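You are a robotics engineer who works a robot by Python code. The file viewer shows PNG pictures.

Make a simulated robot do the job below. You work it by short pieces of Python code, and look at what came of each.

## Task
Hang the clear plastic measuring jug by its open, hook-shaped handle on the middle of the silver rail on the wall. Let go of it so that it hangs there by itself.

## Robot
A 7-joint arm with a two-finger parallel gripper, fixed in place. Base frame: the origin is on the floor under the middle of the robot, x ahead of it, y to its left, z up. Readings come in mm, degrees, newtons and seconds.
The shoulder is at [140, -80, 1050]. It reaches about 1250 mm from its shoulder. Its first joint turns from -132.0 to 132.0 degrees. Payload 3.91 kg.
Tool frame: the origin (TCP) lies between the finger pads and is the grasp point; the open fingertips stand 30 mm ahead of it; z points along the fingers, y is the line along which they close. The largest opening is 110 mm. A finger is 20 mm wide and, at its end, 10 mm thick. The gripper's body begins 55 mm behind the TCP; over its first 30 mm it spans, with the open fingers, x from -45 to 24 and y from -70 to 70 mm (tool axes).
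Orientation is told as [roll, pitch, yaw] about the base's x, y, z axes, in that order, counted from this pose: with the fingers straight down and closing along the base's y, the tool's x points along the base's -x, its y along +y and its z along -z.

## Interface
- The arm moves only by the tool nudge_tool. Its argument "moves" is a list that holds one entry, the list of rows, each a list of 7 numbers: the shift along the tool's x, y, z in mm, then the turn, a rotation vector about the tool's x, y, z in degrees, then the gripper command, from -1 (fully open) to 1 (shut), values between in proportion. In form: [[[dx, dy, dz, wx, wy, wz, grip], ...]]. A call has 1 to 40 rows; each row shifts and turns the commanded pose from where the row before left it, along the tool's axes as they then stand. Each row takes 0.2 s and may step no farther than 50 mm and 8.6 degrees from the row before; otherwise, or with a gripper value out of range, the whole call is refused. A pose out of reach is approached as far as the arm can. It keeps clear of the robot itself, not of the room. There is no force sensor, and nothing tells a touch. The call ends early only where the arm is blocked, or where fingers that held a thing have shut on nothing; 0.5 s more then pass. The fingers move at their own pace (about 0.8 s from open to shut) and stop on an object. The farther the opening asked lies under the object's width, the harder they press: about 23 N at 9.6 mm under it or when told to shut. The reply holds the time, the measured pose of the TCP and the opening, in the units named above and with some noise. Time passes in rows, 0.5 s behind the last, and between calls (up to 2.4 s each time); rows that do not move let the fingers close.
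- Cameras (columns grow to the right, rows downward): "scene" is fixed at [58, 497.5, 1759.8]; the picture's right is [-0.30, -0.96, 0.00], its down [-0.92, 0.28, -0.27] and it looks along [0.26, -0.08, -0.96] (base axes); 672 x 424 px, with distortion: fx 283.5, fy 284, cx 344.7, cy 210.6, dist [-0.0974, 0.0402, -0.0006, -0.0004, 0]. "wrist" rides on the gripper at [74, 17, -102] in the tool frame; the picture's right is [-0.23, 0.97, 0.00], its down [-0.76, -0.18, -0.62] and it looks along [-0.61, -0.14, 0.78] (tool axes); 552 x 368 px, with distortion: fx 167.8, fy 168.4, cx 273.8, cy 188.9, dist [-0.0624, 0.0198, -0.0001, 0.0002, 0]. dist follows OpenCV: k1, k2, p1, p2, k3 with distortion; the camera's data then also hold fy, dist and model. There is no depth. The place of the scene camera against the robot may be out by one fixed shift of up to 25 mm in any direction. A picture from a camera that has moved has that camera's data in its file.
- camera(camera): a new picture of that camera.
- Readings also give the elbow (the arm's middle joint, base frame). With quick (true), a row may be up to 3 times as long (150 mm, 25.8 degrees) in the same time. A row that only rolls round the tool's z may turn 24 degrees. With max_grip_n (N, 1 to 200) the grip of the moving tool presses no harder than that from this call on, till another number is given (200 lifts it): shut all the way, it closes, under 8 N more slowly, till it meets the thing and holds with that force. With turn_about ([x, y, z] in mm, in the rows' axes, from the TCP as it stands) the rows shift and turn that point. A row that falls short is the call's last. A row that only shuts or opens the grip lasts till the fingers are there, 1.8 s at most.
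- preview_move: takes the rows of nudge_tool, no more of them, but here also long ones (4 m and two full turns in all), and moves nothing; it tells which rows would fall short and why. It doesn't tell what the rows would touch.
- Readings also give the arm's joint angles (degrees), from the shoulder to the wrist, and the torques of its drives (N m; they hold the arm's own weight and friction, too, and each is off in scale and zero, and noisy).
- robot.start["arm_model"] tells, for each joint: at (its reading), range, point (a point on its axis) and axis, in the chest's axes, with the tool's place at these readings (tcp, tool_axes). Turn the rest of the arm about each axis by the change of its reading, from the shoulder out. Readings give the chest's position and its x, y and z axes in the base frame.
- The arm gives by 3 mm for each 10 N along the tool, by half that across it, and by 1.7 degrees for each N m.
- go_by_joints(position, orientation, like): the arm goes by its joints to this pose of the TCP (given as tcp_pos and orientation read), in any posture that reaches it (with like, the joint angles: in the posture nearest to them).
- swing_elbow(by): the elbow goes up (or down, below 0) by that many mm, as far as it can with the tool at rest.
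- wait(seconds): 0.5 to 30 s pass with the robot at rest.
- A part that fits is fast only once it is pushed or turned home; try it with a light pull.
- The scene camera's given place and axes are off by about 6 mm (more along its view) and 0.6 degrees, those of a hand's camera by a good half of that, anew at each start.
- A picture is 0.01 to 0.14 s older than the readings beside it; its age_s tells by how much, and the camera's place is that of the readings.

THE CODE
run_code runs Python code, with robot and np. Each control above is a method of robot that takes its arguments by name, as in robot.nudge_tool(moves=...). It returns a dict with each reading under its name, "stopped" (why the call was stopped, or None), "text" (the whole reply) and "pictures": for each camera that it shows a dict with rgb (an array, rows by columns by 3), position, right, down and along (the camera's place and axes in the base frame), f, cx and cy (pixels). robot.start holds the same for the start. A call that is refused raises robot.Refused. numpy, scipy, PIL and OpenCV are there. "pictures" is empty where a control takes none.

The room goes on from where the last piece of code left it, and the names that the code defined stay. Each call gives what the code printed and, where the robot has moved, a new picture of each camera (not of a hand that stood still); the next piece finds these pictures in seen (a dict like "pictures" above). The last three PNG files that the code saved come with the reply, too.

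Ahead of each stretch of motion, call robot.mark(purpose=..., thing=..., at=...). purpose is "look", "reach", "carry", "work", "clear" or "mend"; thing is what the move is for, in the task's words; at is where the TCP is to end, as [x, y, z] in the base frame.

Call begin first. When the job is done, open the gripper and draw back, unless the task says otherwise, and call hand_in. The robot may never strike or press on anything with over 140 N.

Request:
begin()

```text
The code runs in /workdir/runs/start0.
clock: 0.0
tcp_pos: [-16.7, 448.5, 1496.4]
orientation: [0.0, 0.0, 0.0]
finger_gap: 110.1
joint angles: [-98.8, 2.0, 8.0, 80.3, -0.3, 97.8, 106.8]
joint torques: [0.46, -22.43, 1.48, -16.48, -0.21, 0.23, -0.15]
elbow: [123.9, -16.1, 1590.2]
chest position: [138.6, 0.1, 1049.4]
chest axes: [[1.0, -0.0002, 0.0], [0.0002, 1.0, 0.0], [0.0, 0.0, 1.0]]
at 0 s; pictures: scene, wrist
```

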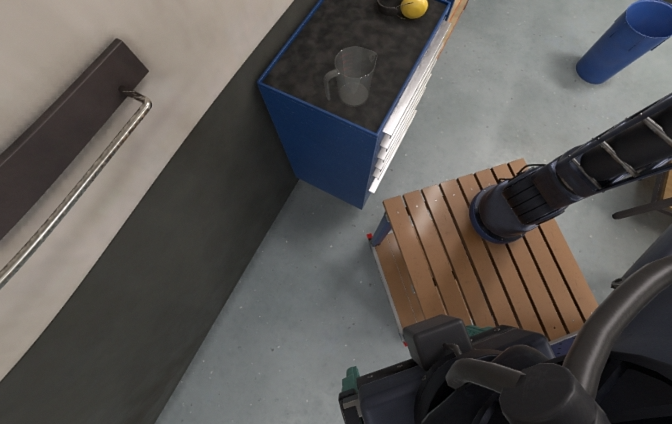

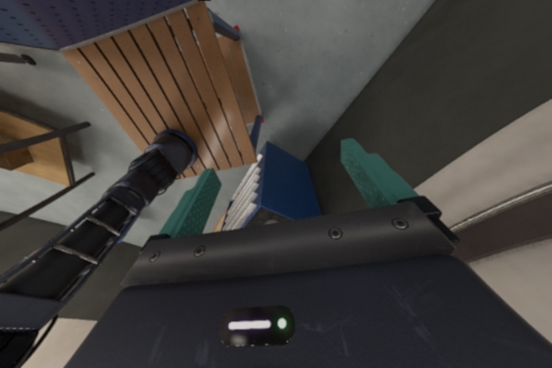

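```python
import cv2
from PIL import Image
st=robot.start
print(st.keys())
for k,v in st.items():
    if k not in('pictures',): print(k,v)
for k,p in st['pictures'].items():
    print(k,{a:b for a,b in p.items() if a!='rgb'})
im=st['pictures']['scene']['rgb']
Image.fromarray(im).resize((1680,1060),Image.LANCZOS).save('a.png')
Image.fromarray(im[20:140,290:420]).resize((1040,960),Image.BICUBIC).save('b.png')
Image.fromarray(st['pictures']['wrist']['rgb']).resize((1656,1104),Image.LANCZOS).save('c.png')
```

```text
dict_keys(['stopped', 'text', 'clock', 'tcp_pos', 'orientation', 'finger_gap', 'joint angles', 'joint torques', 'elbow', 'chest position', 'chest axes', 'pictures', 'arm_model'])
stopped None
text clock: 0.0
tcp_pos: [-16.7, 448.5, 1496.4]
orientation: [0.0, 0.0, 0.0]
finger_gap: 110.1
joint angles: [-98.8, 2.0, 8.0, 80.3, -0.3, 97.8, 106.8]
joint torques: [0.46, -22.43, 1.48, -16.48, -0.21, 0.23, -0.15]
elbow: [123.9, -16.1, 1590.2]
chest position: [138.6, 0.1, 1049.4]
chest axes: [[1.0, -0.0002, 0.0], [0.0002, 1.0, 0.0], [0.0, 0.0, 1.0]]
clock 0.0
tcp_pos [-16.7, 448.5, 1496.4]
orientation [0.0, 0.0, 0.0]
finger_gap 110.1
joint angles [-98.8, 2.0, 8.0, 80.3, -0.3, 97.8, 106.8]
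joint torques [0.46, -22.43, 1.48, -16.48, -0.21, 0.23, -0.15]
elbow [123.9, -16.1, 1590.2]
chest position [138.6, 0.1, 1049.4]
chest axes [[1.0, -0.0002, 0.0], [0.0002, 1.0, 0.0], [0.0, 0.0, 1.0]]
arm_model {'at': [-98.84, 1.96, 8.02, 80.25, -0.28, 97.81, 106.83], 'range': [[-129.0, 129.0], [-84.0, 118.0], [-147.0, 147.0], [2.0, 147.0], [-164.0, 164.0], [-115.0, 115.0], [-172.0, 172.0]], 'point': [[0.0, -80.0, -169.8], [0.0, -80.0, 0.2], [-0.9, -74.5, 162.3], [-15.8, -19.1, 539.2], [-59.6, 126.7, 605.0], [-156.9, 448.6, 651.1], [-156.8, 448.6, 581.1]], 'axis': [[0.0, 0.0, -1.0], [-0.9881, -0.1536, 0.0], [-0.0053, 0.0338, 0.9994], [-0.9571, -0.2898, 0.0048], [-0.2865, 0.9484, 0.1358], [-0.9573, -0.2892, 0.0], [0.0001, -0.0001, -1.0]], 'slides': [False, False, False, False, False, False, False], 'tcp': [-156.8, 448.6, 446.1], 'tool_axes': [[-1.0, 0.0003, -0.0001], [0.0003, 1.0, -0.0001], [0.0001, -0.0001, -1.0]]}
scene {'position': array([  58. ,  497.5, 1759.8]), 'right': array([-0.2958, -0.9552,  0.    ]), 'down': array([-0.9193,  0.2847, -0.2716]), 'along': array([ 0.2594, -0.0803, -0.9624]), 'f': 283.5, 'cx': 344.7, 'cy': 210.6, 'fy': 284.0, 'dist': array([-0.0974,  0.0402, -0.0006, -0.0004,  0.    ]), 'model': 'radial', 'age_s': 0.104}
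wrist {'position': array([ -91.9,  465.7, 1598.4]), 'right': array([ 0.2277,  0.9737, -0.0018]), 'down': array([ 0.7622, -0.1771,  0.6227]), 'along': array([ 0.6061, -0.1431, -0.7824]), 'f': 167.8, 'cx': 273.8, 'cy': 188.9, 'fy': 168.4, 'dist': array([-0.0624,  0.0198, -0.0001,  0.0002,  0.    ]), 'model': 'radial', 'age_s': 0.039}
at 0 s; pictures: a.png, b.png, c.png
```

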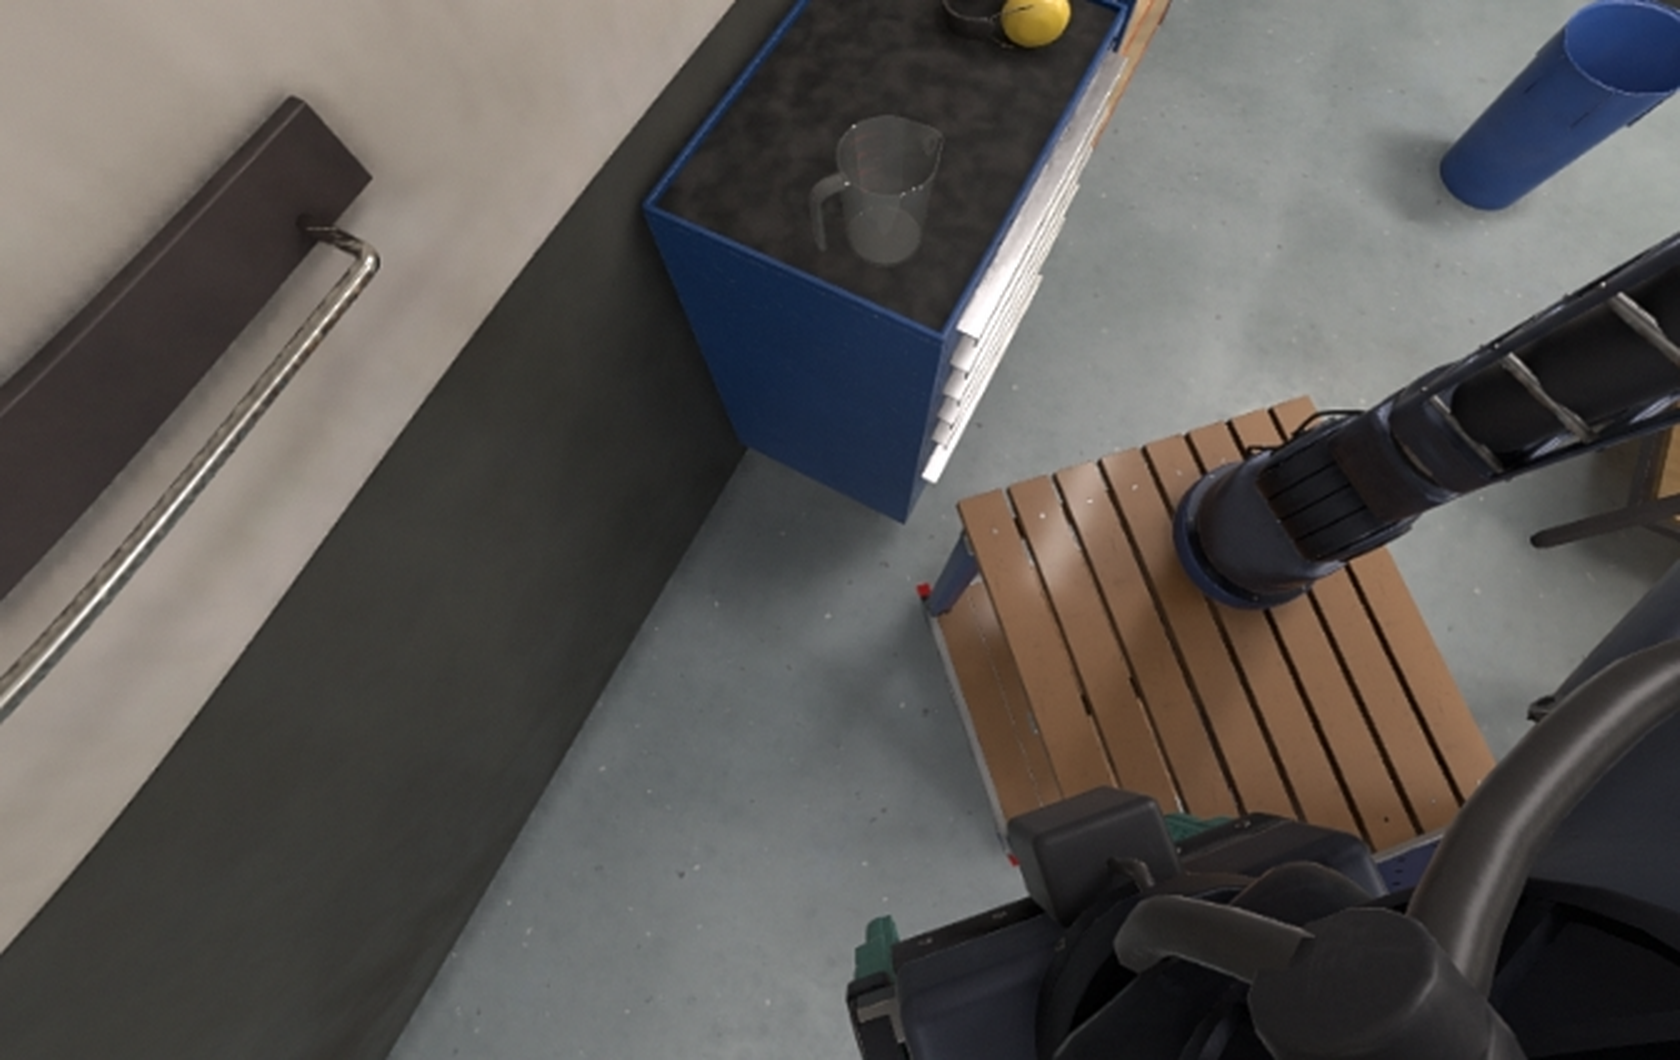

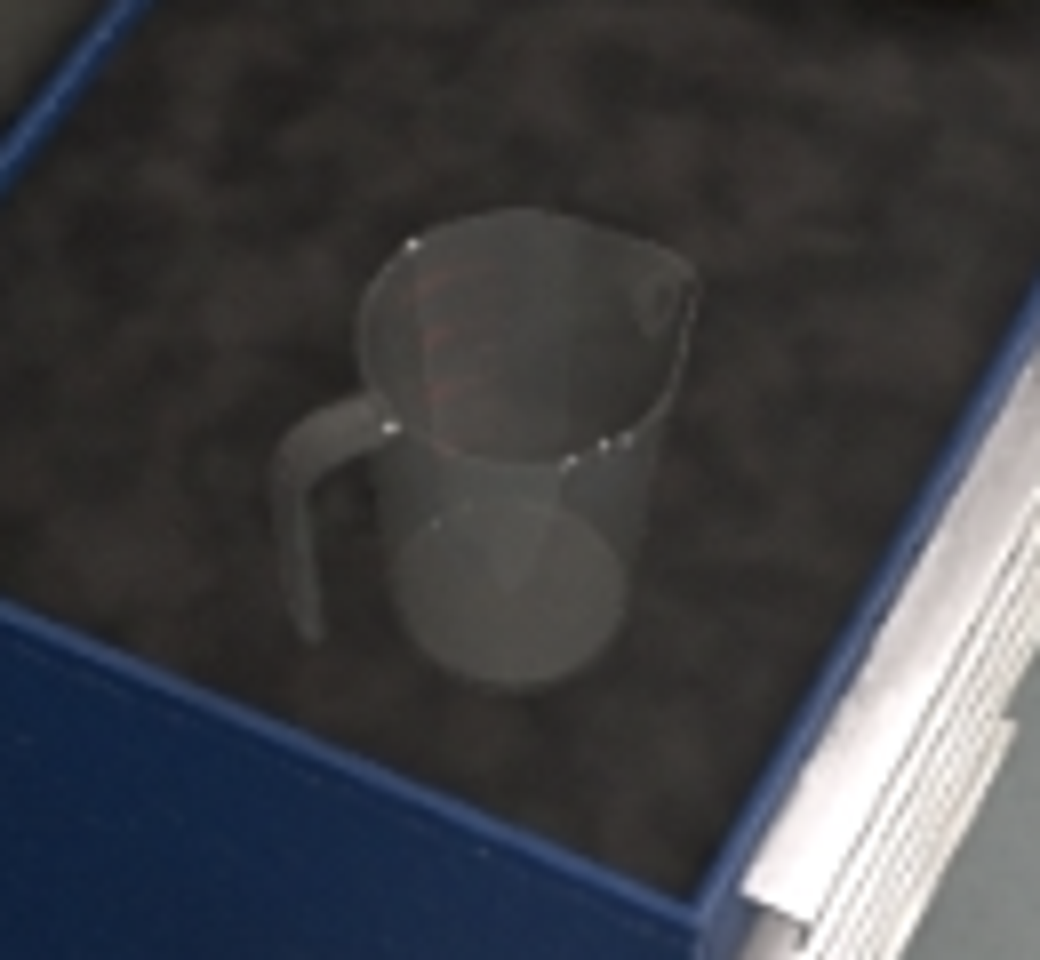

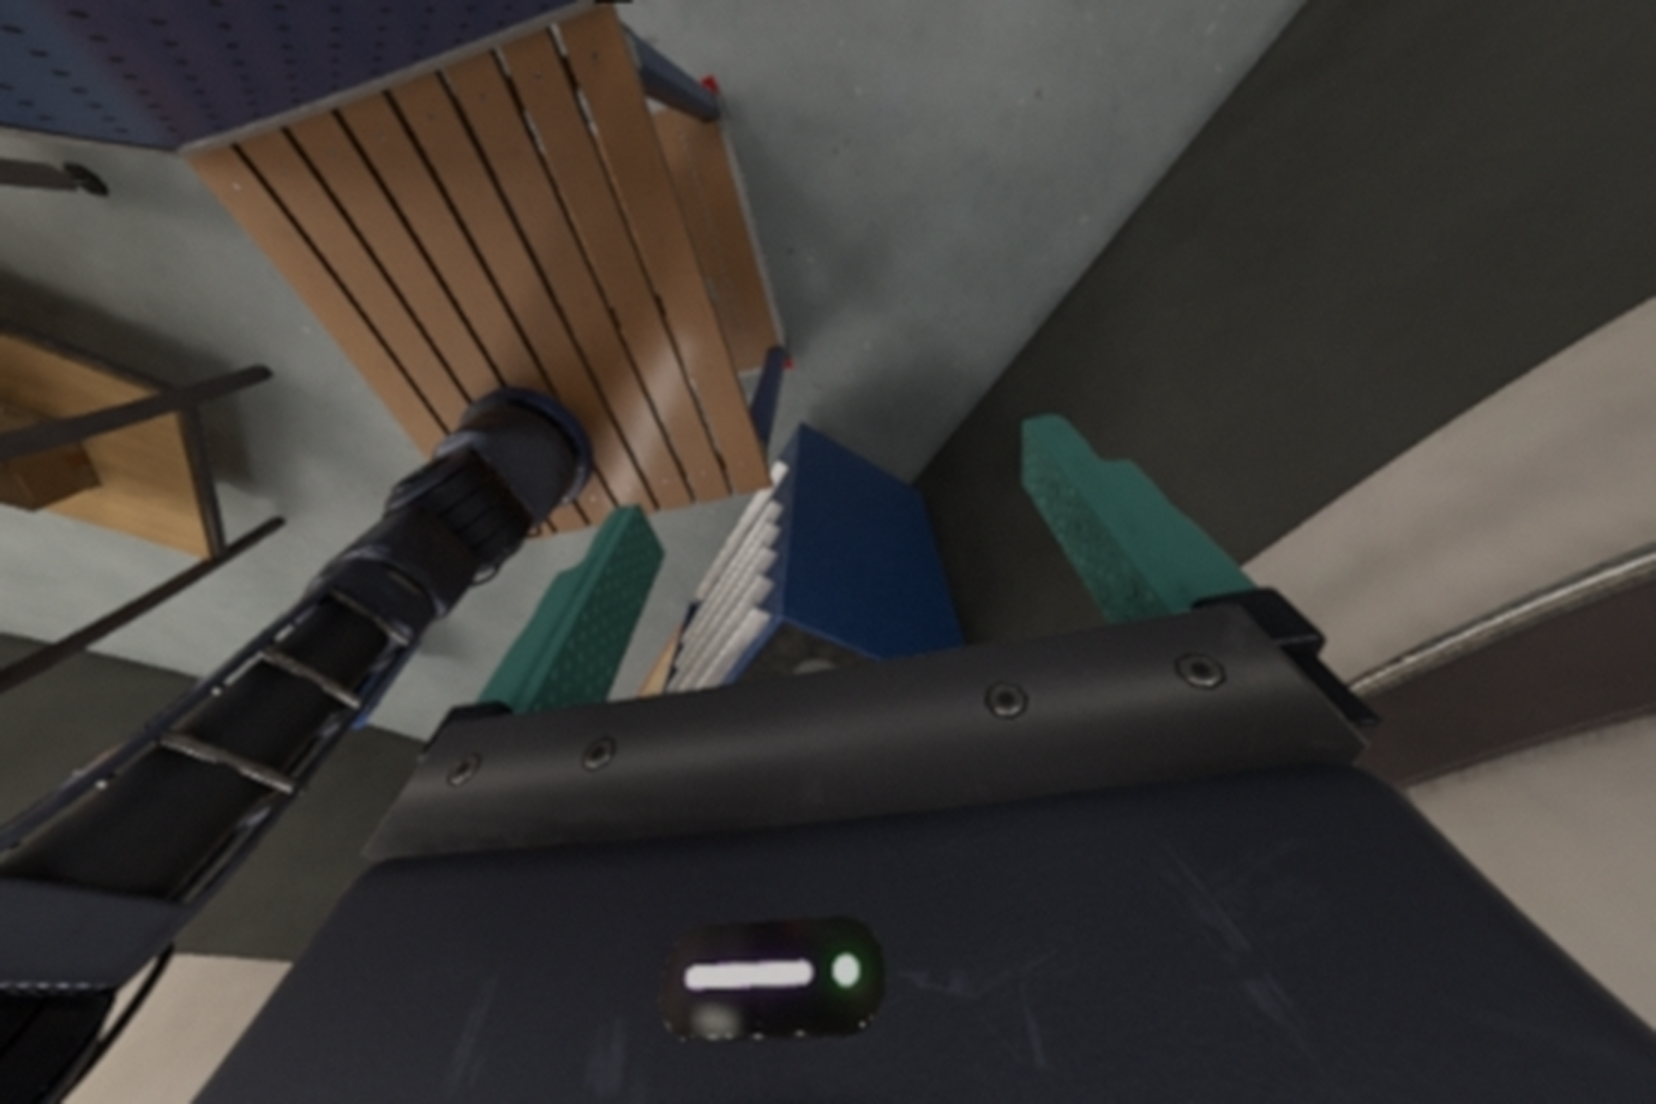

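```python
from scipy.spatial.transform import Rotation as Rot
from scipy.optimize import least_squares
np.set_printoptions(precision=3,suppress=True,linewidth=160)
def Kof(p): return np.array([[p['f'],0,p['cx']],[0,p['fy'],p['cy']],[0,0,1.]])
def Rc(p):
    M=np.array([p['right'],p['down'],p['along']]).T
    u,s,vt=np.linalg.svd(M); return u@vt
def ray(p,u,v):
    q=cv2.undistortPointsIter(np.array([[[u,v]]],float),Kof(p),np.array(p['dist'],float),None,None,(cv2.TERM_CRITERIA_COUNT|cv2.TERM_CRITERIA_EPS,100,1e-9))[0,0]
    d=Rc(p)@np.array([q[0],q[1],1]); return d/np.linalg.norm(d)
def proj(p,X):
    X=np.atleast_2d(X).astype(float)
    c=(X-p['position'])@Rc(p)
    x=c[:,0]/c[:,2];y=c[:,1]/c[:,2];r2=x*x+y*y
    k1,k2,p1,p2,k3=p['dist']
    s=1+k1*r2+k2*r2**2+k3*r2**3
    xd=x*s+2*p1*x*y+p2*(r2+2*x*x); yd=y*s+p1*(r2+2*y*y)+2*p2*x*y
    return np.stack([p['f']*xd+p['cx'],p['fy']*yd+p['cy']],1)
def onz(p,u,v,z):
    d=ray(p,u,v); return p['position']+d*(z-p['position'][2])/d[2]
def onplane(p,u,v,P0,n):
    d=ray(p,u,v); return p['position']+d*((P0-p['position'])@n)/(d@n)
def tri(obs):
    A=np.zeros((3,3));b=np.zeros(3)
    for p,u,v in obs:
        d=ray(p,u,v);M=np.eye(3)-np.outer(d,d);A+=M;b+=M@p['position']
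    X=np.linalg.solve(A,b)
    return X,[proj(p,X)[0]-[u,v] for p,u,v in obs]
def avg(cam,n=8):
    ps=[robot.camera(camera=cam)['pictures'][cam] for i in range(n)]
    p=dict(ps[-1]); p['rgb']=np.mean([q['rgb'].astype(float) for q in ps],0)
    for k in('position','right','down','along'): p[k]=np.mean([q[k] for q in ps],0)
    return p
def crop(p,x0,y0,x1,y1,s,name,gain=1,pts=None,grid=10,off=0):
    im=np.clip((p['rgb'][y0:y1,x0:x1].astype(float)-off)*gain,0,255).astype(np.uint8)
    im=cv2.resize(im,None,fx=s,fy=s,interpolation=cv2.INTER_CUBIC)
    for x in range((x0//grid+1)*grid,x1,grid):
        X=int((x-x0+.5)*s); cv2.line(im,(X,0),(X,8),(255,255,0),1); cv2.putText(im,str(x),(X-12,20),0,.4,(255,255,0),1)
    for y in range((y0//grid+1)*grid,y1,grid):
        Y=int((y-y0+.5)*s); cv2.line(im,(0,Y),(8,Y),(255,255,0),1); cv2.putText(im,str(y),(10,Y+4),0,.4,(255,255,0),1)
    if pts is not None:
        for u,v in pts:
            if np.isfinite(u) and abs(u)<5000 and abs(v)<5000: cv2.circle(im,(int((u-x0+.5)*s),int((v-y0+.5)*s)),1,(255,0,0),-1)
    Image.fromarray(im).save(name)
S0=avg('scene');W0=avg('wrist')
print(W0['position'])
s=lambda u,v:((u+.5)/2.5-.5,(v+.5)/2.5-.5)
w=lambda u,v:((u+.5)/3-.5,(v+.5)/3-.5)
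print('cab foot',onz(S0,*s(905,522),0),onz(W0,*w(801,424),0),tri([(S0,*s(905,522)),(W0,*w(801,424))]))
print('cab foot back',onz(S0,*s(745,445),0),onz(W0,*w(918,487),0))
print('cab top',tri([(S0,*s(943,337)),(W0,*w(781,617))]))
for q in[(745,450),(600,685),(390,1056)]: print('wall',onz(S0,*s(*q),0))
for q in[(915,482),(1100,255),(1305,3)]: print('wall w',onz(W0,*w(*q),0))
for z in (700,750,800,850,900): print(z,onz(S0,*s(943,337),z),onz(S0,*s(646,207),z))
crop(S0,0,20,180,300,4,'a.png',grid=20)
crop(W0,400,150,552,290,7,'b.png',gain=1.4)
crop(S0,315,35,390,115,13,'c.png',gain=3,off=20)
```

```text
[ -91.9  465.7 1598.4]
cab foot [513.306 241.459   0.   ] [537.959 242.466  -0.   ] (array([466.185, 267.931, 182.135]), [array([ 0.004, -0.002]), array([ 0.003, -0.001])])
cab foot back [843.557 583.544   0.   ] [862.96  594.012   0.   ]
cab top (array([471.706, 262.739, 983.65 ]), [array([ 0.608, -0.191]), array([ 0.373, -0.104])])
wall [829.639 587.129  -0.   ]
wall [ 338.052 1088.807    0.   ]
wall [-329.71  1725.344    0.   ]
wall w [840.244 585.832   0.   ]
wall w [ 242.408 1177.42     0.   ]
wall w [-146.931 1559.657   -0.   ]
700 [622.776 179.722 700.   ] [1042.865  608.068  700.   ]
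750 [596.131 194.714 750.   ] [996.401 602.851 750.   ]
800 [569.485 209.706 800.   ] [949.936 597.635 800.   ]
850 [542.84  224.699 850.   ] [903.471 592.418 850.   ]
900 [516.195 239.691 900.   ] [857.007 587.202 900.   ]
at 0 s; pictures: a.png, b.png, c.png
```

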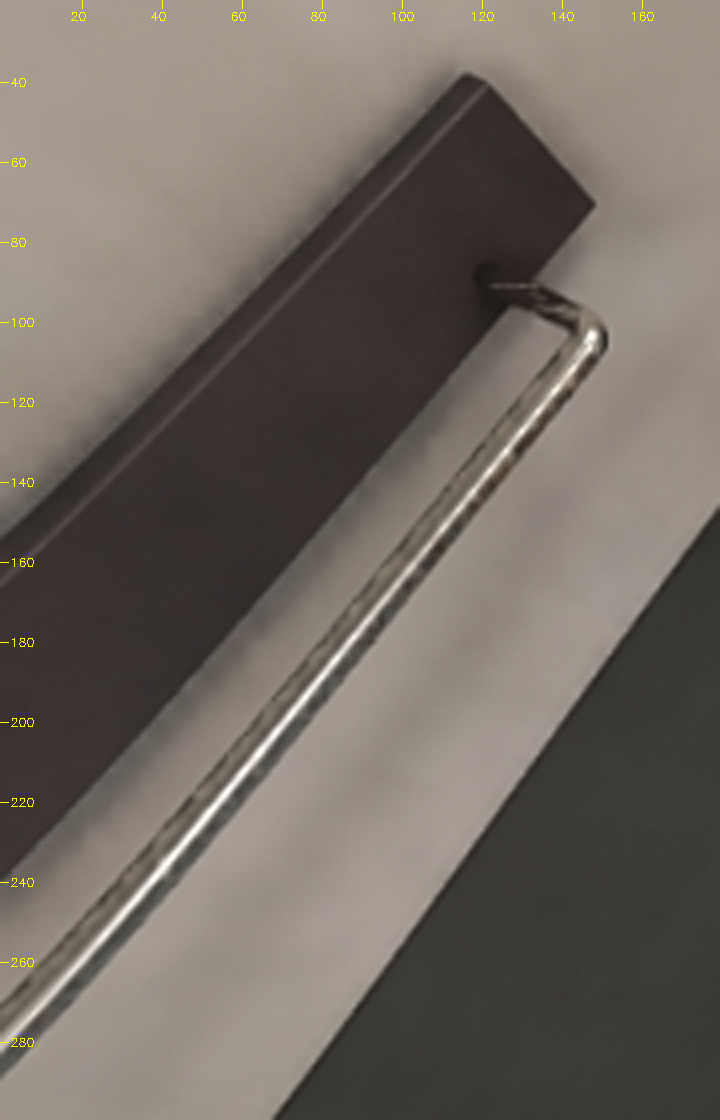

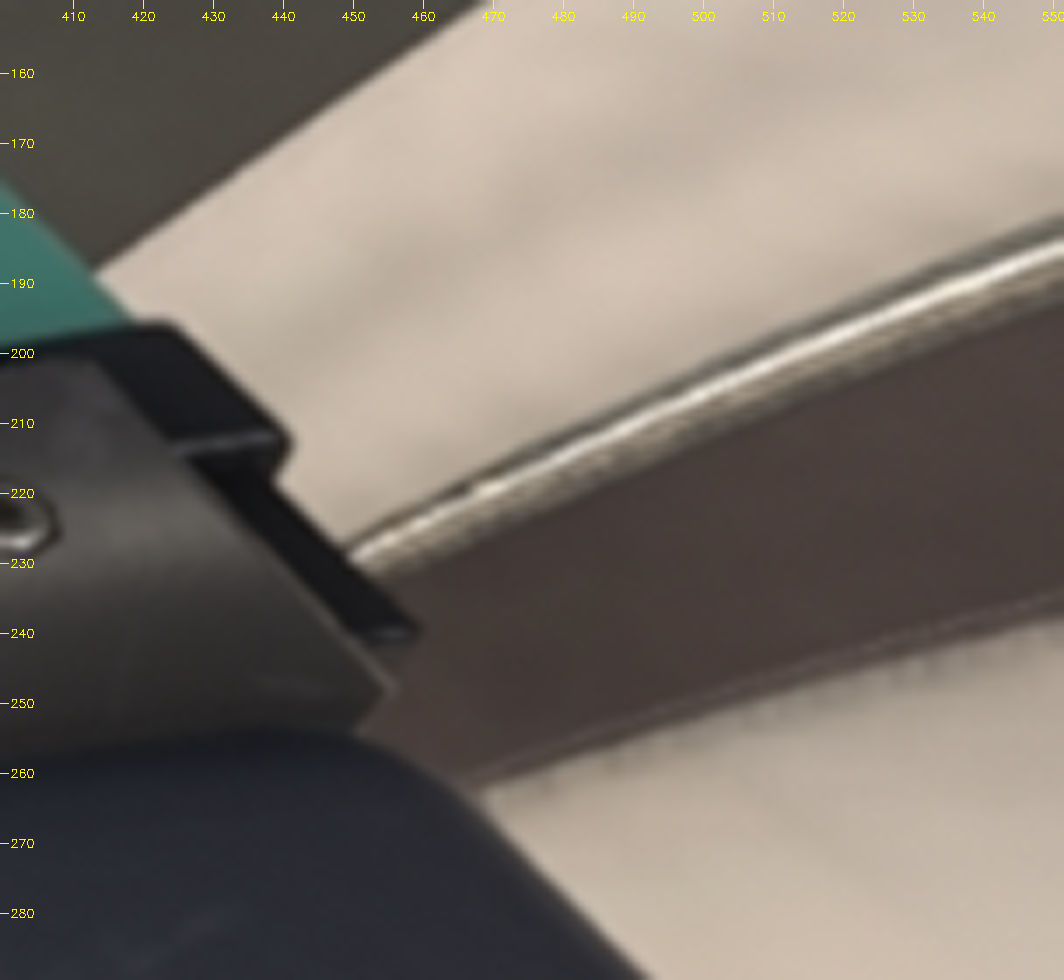

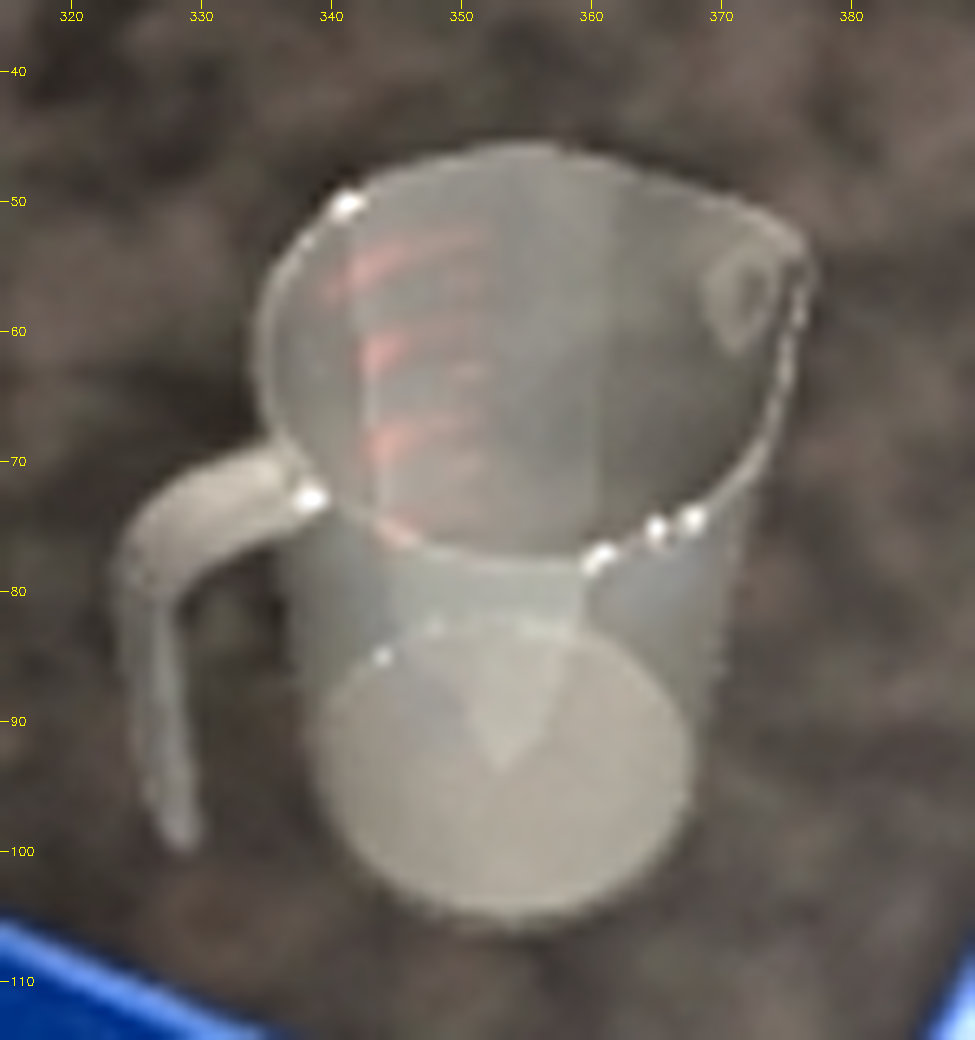

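```python
def plane(p,pts):
    D=np.array([ray(p,*q) for q in pts]); n=np.linalg.svd(D)[2][-1]; return n,n@p['position'],D@n
a=lambda u,v:((u+.5)/4-.5,(v+.5)/4-.5+20)
b=lambda u,v:((u+.5)/7-.5+400,(v+.5)/7-.5+150)
n1,d1,r1=plane(S0,[a(583,343),a(400,575),a(200,815),a(0,1040)])
n2,d2,r2=plane(W0,[b(370,556),b(700,402),b(1060,255)])
print(r1,r2)
t=np.cross(n1,n2);t/=np.linalg.norm(t);print(t)
for q in [a(583,343),a(400,575),a(200,815),a(0,1040)]:
    X=onplane(S0,*q,W0['position'],n2);print(X,X@[.703,.711,0])
nw=np.array([.703,.711,0])
for q in [a(466,73),a(0,540)]: print('board back top',onplane(S0,*q,nw*1004,nw))
for q in [a(489,83),a(596,204),a(487,280),a(0,583),a(0,875)]: print('board',onplane(S0,*q,nw*984,nw))
print('horizontal dir',np.cross(n1,[0,0,1])/np.linalg.norm(np.cross(n1,[0,0,1])),np.cross(n2,[0,0,1])/np.linalg.norm(np.cross(n2,[0,0,1])))
for z in(1250,1300,1350,1400): 
    X=onz(S0,*a(586,338),z);print(z,X,X@nw,onz(S0,*a(0,1040),z),onz(S0,*a(487,280),z))
for z in (860,900,950):
    c=onz(S0,353,93.7,z);l=onz(S0,338.5,93.7,z);r=onz(S0,368,93.7,z)
    # rim
    f=lambda h:np.linalg.norm(onz(S0,354.3,62,z+h)[:2]-c[:2])
    hs=np.arange(80,220);h=hs[np.argmin([f(h) for h in hs])]
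    print(z,c,np.linalg.norm(l-r),h,f(h),np.linalg.norm(onz(S0,334,62,z+h)-onz(S0,374.5,62,z+h)),'spout',onz(S0,377,53.5,z+h)-c,'handle',onz(S0,337,71.5,z+h)-c,onz(S0,325.5,78,z+h-10)-c)
```

```text
[-0.001  0.001 -0.    -0.   ] [ 0. -0.  0.]
[ 0.716 -0.698 -0.006]
[ 492.604  764.962 1313.652] 890.1888885271711
[ 392.693  857.052 1316.278] 885.4265052184933
[ 304.611  947.699 1315.552] 887.955733959139
[ 230.608 1019.05  1316.487] 886.6620560026472
board back top [ 633.43   785.412 1349.698]
board back top [ 430.948  985.615 1351.228]
board [ 618.166  772.382 1353.676]
board [ 617.895  772.65  1276.61 ]
board [ 567.355  822.621 1294.024]
board [ 407.279  980.896 1354.847]
board [ 321.101 1066.105 1279.564]
horizontal dir [-0.711  0.703  0.   ] [-0.706  0.708  0.   ]
1250 [ 557.368  801.195 1250.   ] 961.4796247397237 [ 256.495 1097.271 1250.   ] [ 615.498  853.351 1250.   ]
1300 [ 508.391  771.41  1300.   ] 905.871236671881 [ 237.027 1038.446 1300.   ] [ 560.82  818.45 1300.  ]
1350 [ 459.414  741.624 1350.   ] 850.2628486040384 [ 217.559  979.622 1350.   ] [ 506.142  783.549 1350.   ]
1400 [ 410.438  711.838 1400.   ] 794.6544605361956 [ 198.091  920.798 1400.   ] [ 451.464  748.648 1400.   ]
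860 [730.902 256.059 860.   ] 112.07626603651596 159 0.07951589824189363 132.8673943387583 spout [ 12.517 -83.409 159.   ] handle [-20.83   65.462 159.   ] [-26.181 106.272 149.   ]
900 [700.989 266.792 900.   ] 107.09399148499267 152 0.14156716032844074 126.94862542247989 spout [ 11.897 -79.671 152.   ] handle [-19.964  62.568 152.   ] [-24.693 101.48  142.   ]
950 [663.597 280.209 950.   ] 100.86614829558862 143 0.02368217448950789 119.59500343558852 spout [ 11.354 -75.108 143.   ] handle [-18.661  58.891 143.   ] [-22.618  95.445 133.   ]
at 0 s; pictures: none, as the robot has not moved
```

```python
from scipy.spatial.transform import Slerp
R0=np.diag([-1.,1,-1])
def Rof(o): return Rot.from_euler('xyz',o,degrees=True).as_matrix()@R0
def Oof(R): return Rot.from_matrix(R@R0).as_euler('xyz',degrees=True)
def rows_from(P,R,poses,grip):
    rows=[]
    for i,(p,r) in enumerate(poses):
        g=grip[i] if hasattr(grip,'__len__') else grip
        rows.append([*map(float,R.T@(p-P)),*map(float,Rot.from_matrix(R.T@r).as_rotvec(degrees=True)),float(g)]);P,R=p,r
    return rows
def bez(C,t):
    C=[np.array(c,float) for c in C]
    while len(C)>1: C=[(1-t)*C[i]+t*C[i+1] for i in range(len(C)-1)]
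    return C[0]
def ease(n,ramp=3):
    v=np.array([min(1,(i+.7)/ramp,(n-i-.3)/ramp) for i in range(n)]);return np.cumsum(v)/v.sum()
def path(P,R,P1,R1,via=(),step=42,ang=7.5,nmin=3):
    C=[P,*via,P1];tt=np.linspace(0,1,200);Q=np.array([bez(C,t) for t in tt])
    L=np.r_[0,np.cumsum(np.linalg.norm(np.diff(Q,axis=0),axis=1))]+tt*1e-6
    A=np.degrees(Rot.from_matrix(R.T@R1).magnitude());sl=Slerp([0,1],Rot.from_matrix([R,R1]))
    for n in range(nmin,80):
        e=ease(n);m=np.diff(np.r_[0,e]).max()
        if m*L[-1]<=step and m*A<=ang:break
    return [(bez(C,np.interp(x*L[-1],L,tt)),sl(min(x,1)).as_matrix()) for x in e]
def Rz(a): return Rot.from_euler('z',a,degrees=True).as_matrix()
def Rax(ax,a): return Rot.from_rotvec(np.array(ax)/np.linalg.norm(ax)*np.radians(a)).as_matrix()
Pc=np.array([-17.5,448.6,1496.4]);Rcm=R0.copy()
Rg=Rz(101)@R0
ts=np.array([-.711,.703,0]);Z=np.array([0,0,1.])
Rh=Rax(ts,-40)@Rz(45.3)@R0
print(Rh)
mid=nw*900+ts*480+Z*1305
def tcp_h(R,rz): return mid-R@np.array([-80,-62,140-rz])
poses=[(np.array([600,215,1230.]),Rg),(np.array([640,255,1040.]),Rg),(np.array([600,280,1200.]),Rg),(tcp_h(Rh,-80),Rh),(tcp_h(Rh,15),Rh),(tcp_h(Rh,130),Rh)]
for p,r in poses:print(p,Oof(r))
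print(robot.preview_move(moves=[rows_from(Pc,Rcm,poses,0)])['text'])
```

```text
[[-0.539 -0.711  0.452]
 [-0.544  0.703  0.457]
 [-0.643  0.    -0.766]]
[ 600.  215. 1230.] [  0.   0. 101.]
[ 640.  255. 1040.] [  0.   0. 101.]
[ 600.  280. 1200.] [  0.   0. 101.]
[ 104.807  876.833 1422.124] [  0.02  -40.     45.293]
[ 147.741  920.256 1349.349] [  0.02  -40.     45.293]
[ 199.715  972.821 1261.254] [  0.02  -40.     45.293]
every row is in reach
at 0 s; pictures: scene, wrist
```

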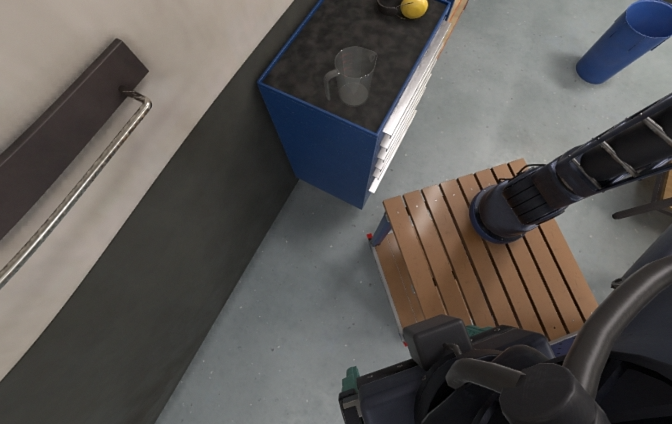

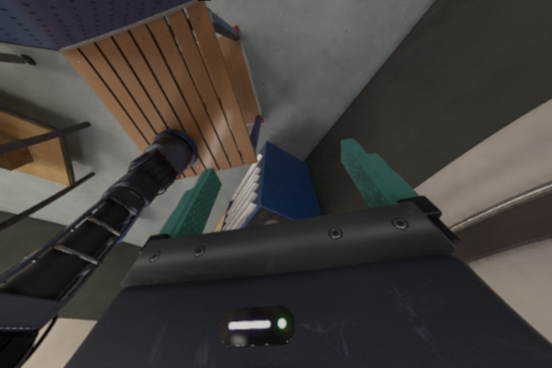

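```python
def gap2g(mm): return 1-2*mm/110
log=[]
def go(poses,grip,**kw):
    global Pc,Rcm
    rows=rows_from(Pc,Rcm,poses,grip)
    r=robot.nudge_tool(moves=[rows],**kw)
    Pc,Rcm=np.array(poses[-1][0]),np.array(poses[-1][1])
    print(r['text']);print('stopped',r['stopped'],'cmd',Pc,Oof(Rcm));log.append(r)
    return r
P1=np.array([620,300,1225.])
ps=path(Pc,Rcm,P1,Rg,via=[[150,370,1340]])
print(len(ps),robot.preview_move(moves=[rows_from(Pc,Rcm,ps,0)])['text'])
robot.mark(purpose='reach',thing='clear plastic measuring jug',at=P1.tolist())
r=go(ps,np.linspace(-1,gap2g(50),len(ps)))
W1=avg('wrist');S1=avg('scene')
crop(W1,130,20,310,200,6,'a.png',gain=2.2,off=10)
```

```text
20 every row is in reach
clock: 4.5
tcp_pos: [620.9, 299.6, 1224.5]
orientation: [0.0, -0.1, 100.9]
finger_gap: 50.1
joint angles: [-68.4, 11.2, -34.6, 102.6, 6.9, 68.2, -69.2]
joint torques: [0.15, -26.54, -0.97, -16.34, -0.08, 0.15, -0.15]
elbow: [214.3, 43.3, 1573.4]
joints allow a turn about the tool's z of: [290.0, -100.0]
chest position: [138.6, 0.1, 1049.4]
chest axes: [[1.0, -0.0002, 0.0], [0.0002, 1.0, 0.0], [0.0, 0.0, 1.0]]
stopped None cmd [ 620.  300. 1225.] [  0.   0. 101.]
at 4 s; pictures: scene, wrist, a.png
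```

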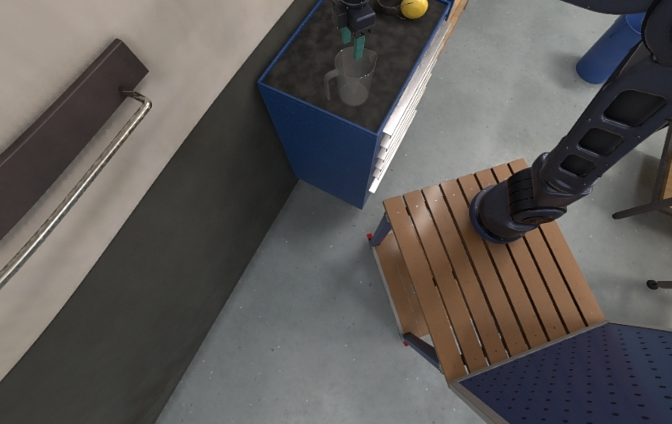

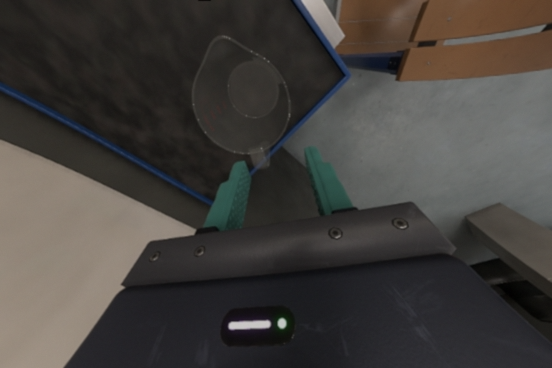

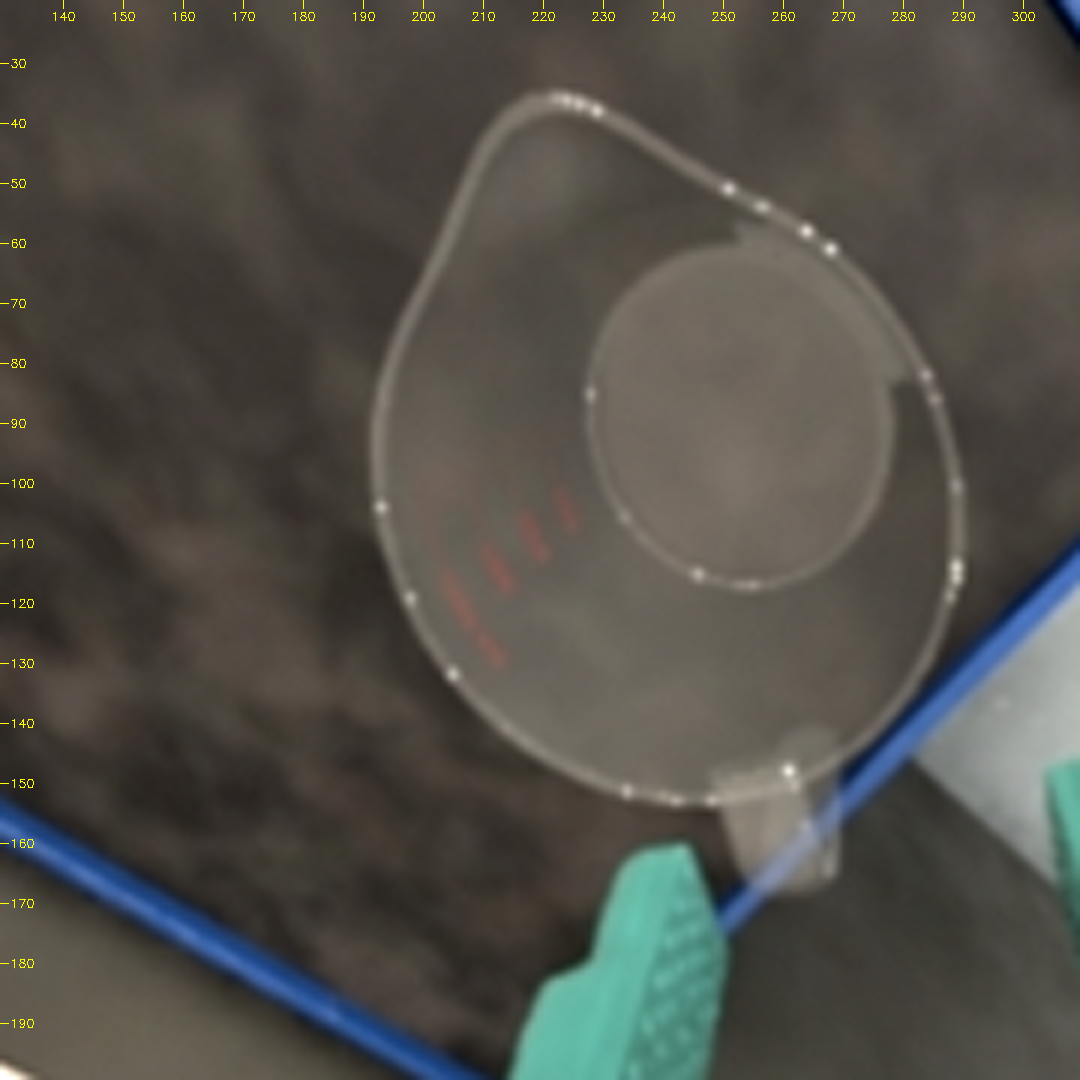

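```python
crop(S1,320,0,400,70,13,'a.png',gain=2,off=0)
crop(W1,440,180,552,340,7,'b.png',gain=1.8)
crop(W1,280,0,440,180,6,'c.png',gain=1.6)
```

```text
at 4 s; pictures: a.png, b.png, c.png
```

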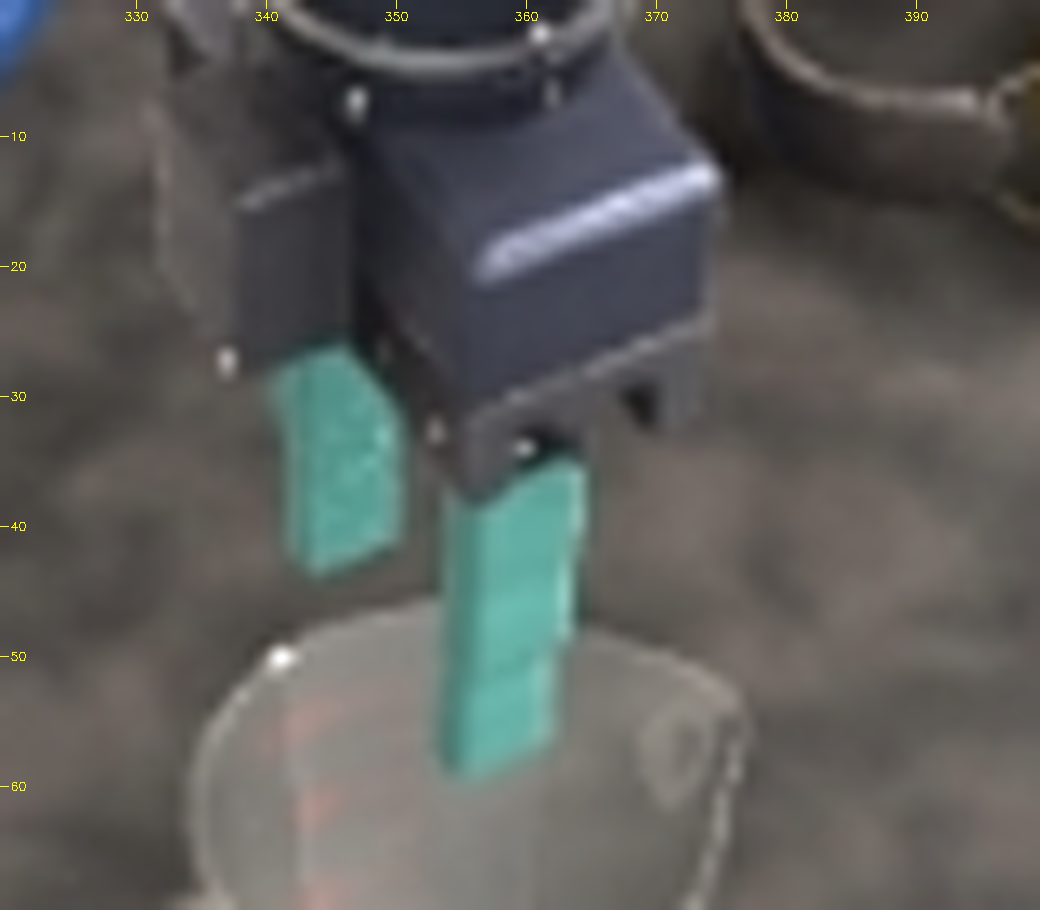

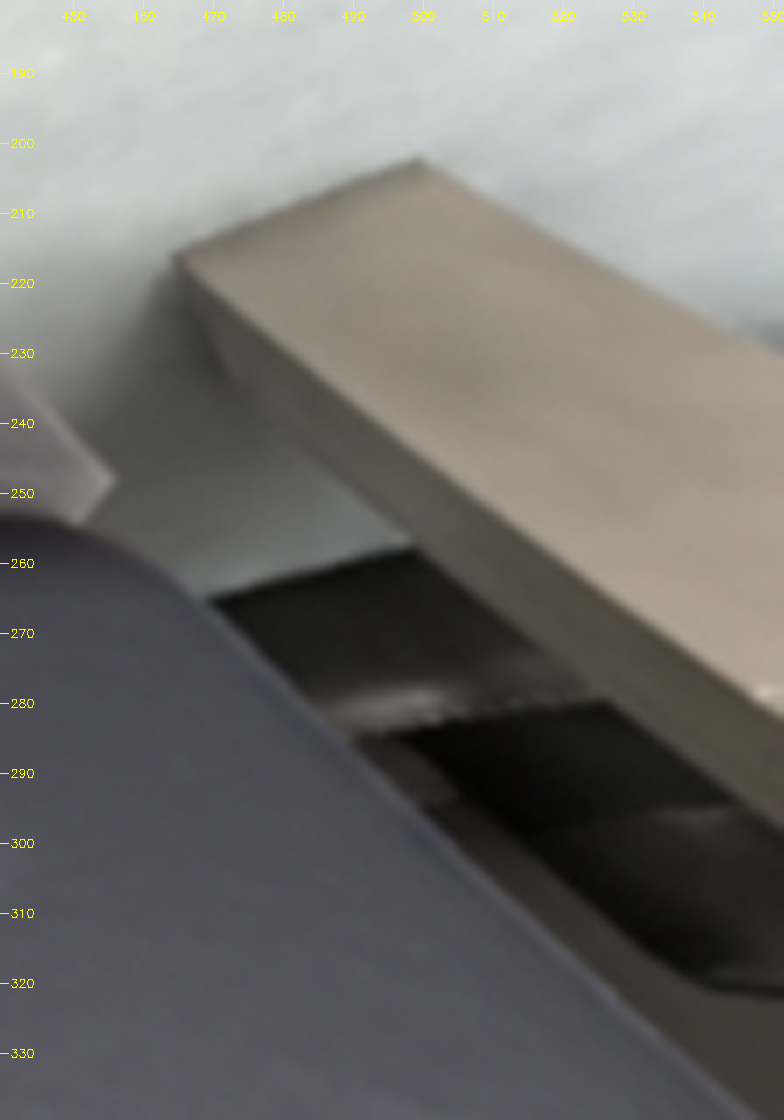

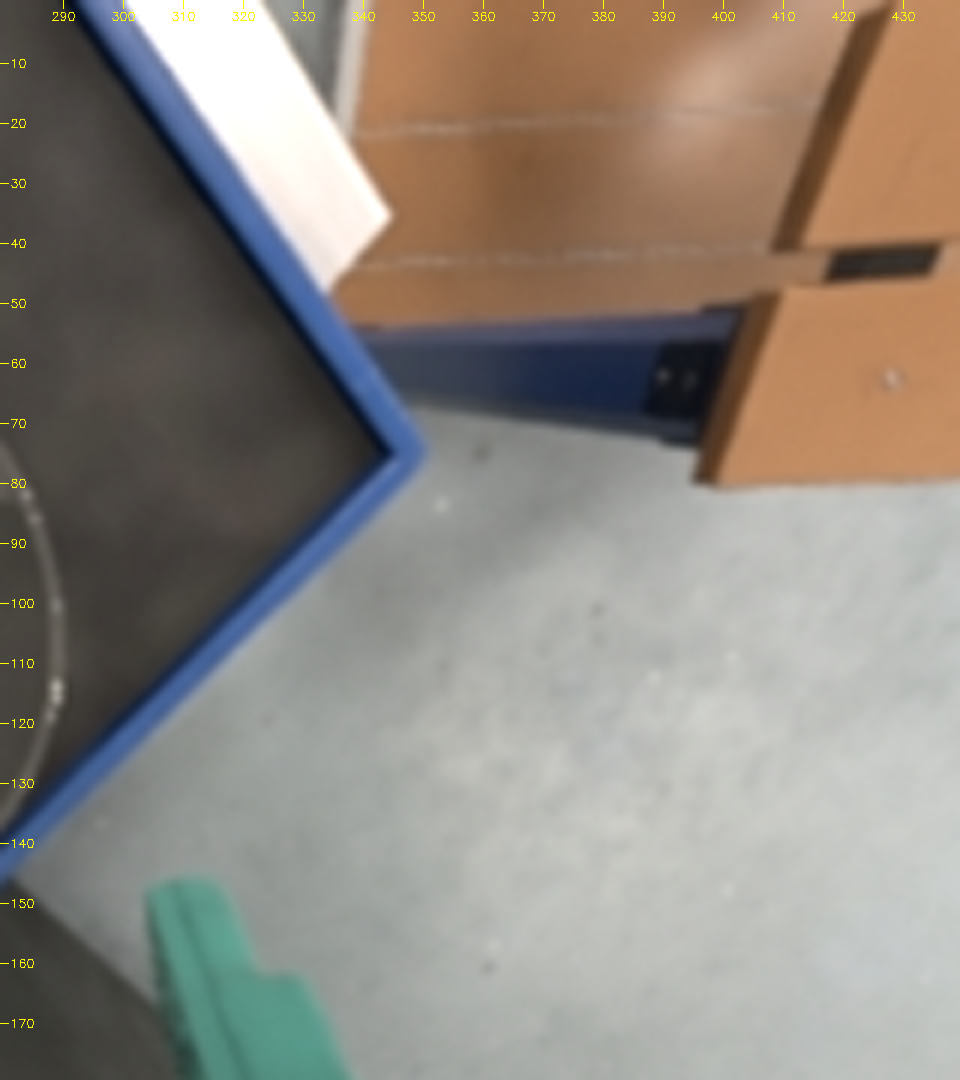

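```python
crop(S1,345,115,445,255,8,'d.png',gain=1.5)
crop(W0,190,100,330,235,8,'e.png',gain=1.8)
crop(S1,390,290,630,424,5,'f.png',gain=1.4)
```

```text
at 4 s; pictures: d.png, e.png, f.png
```

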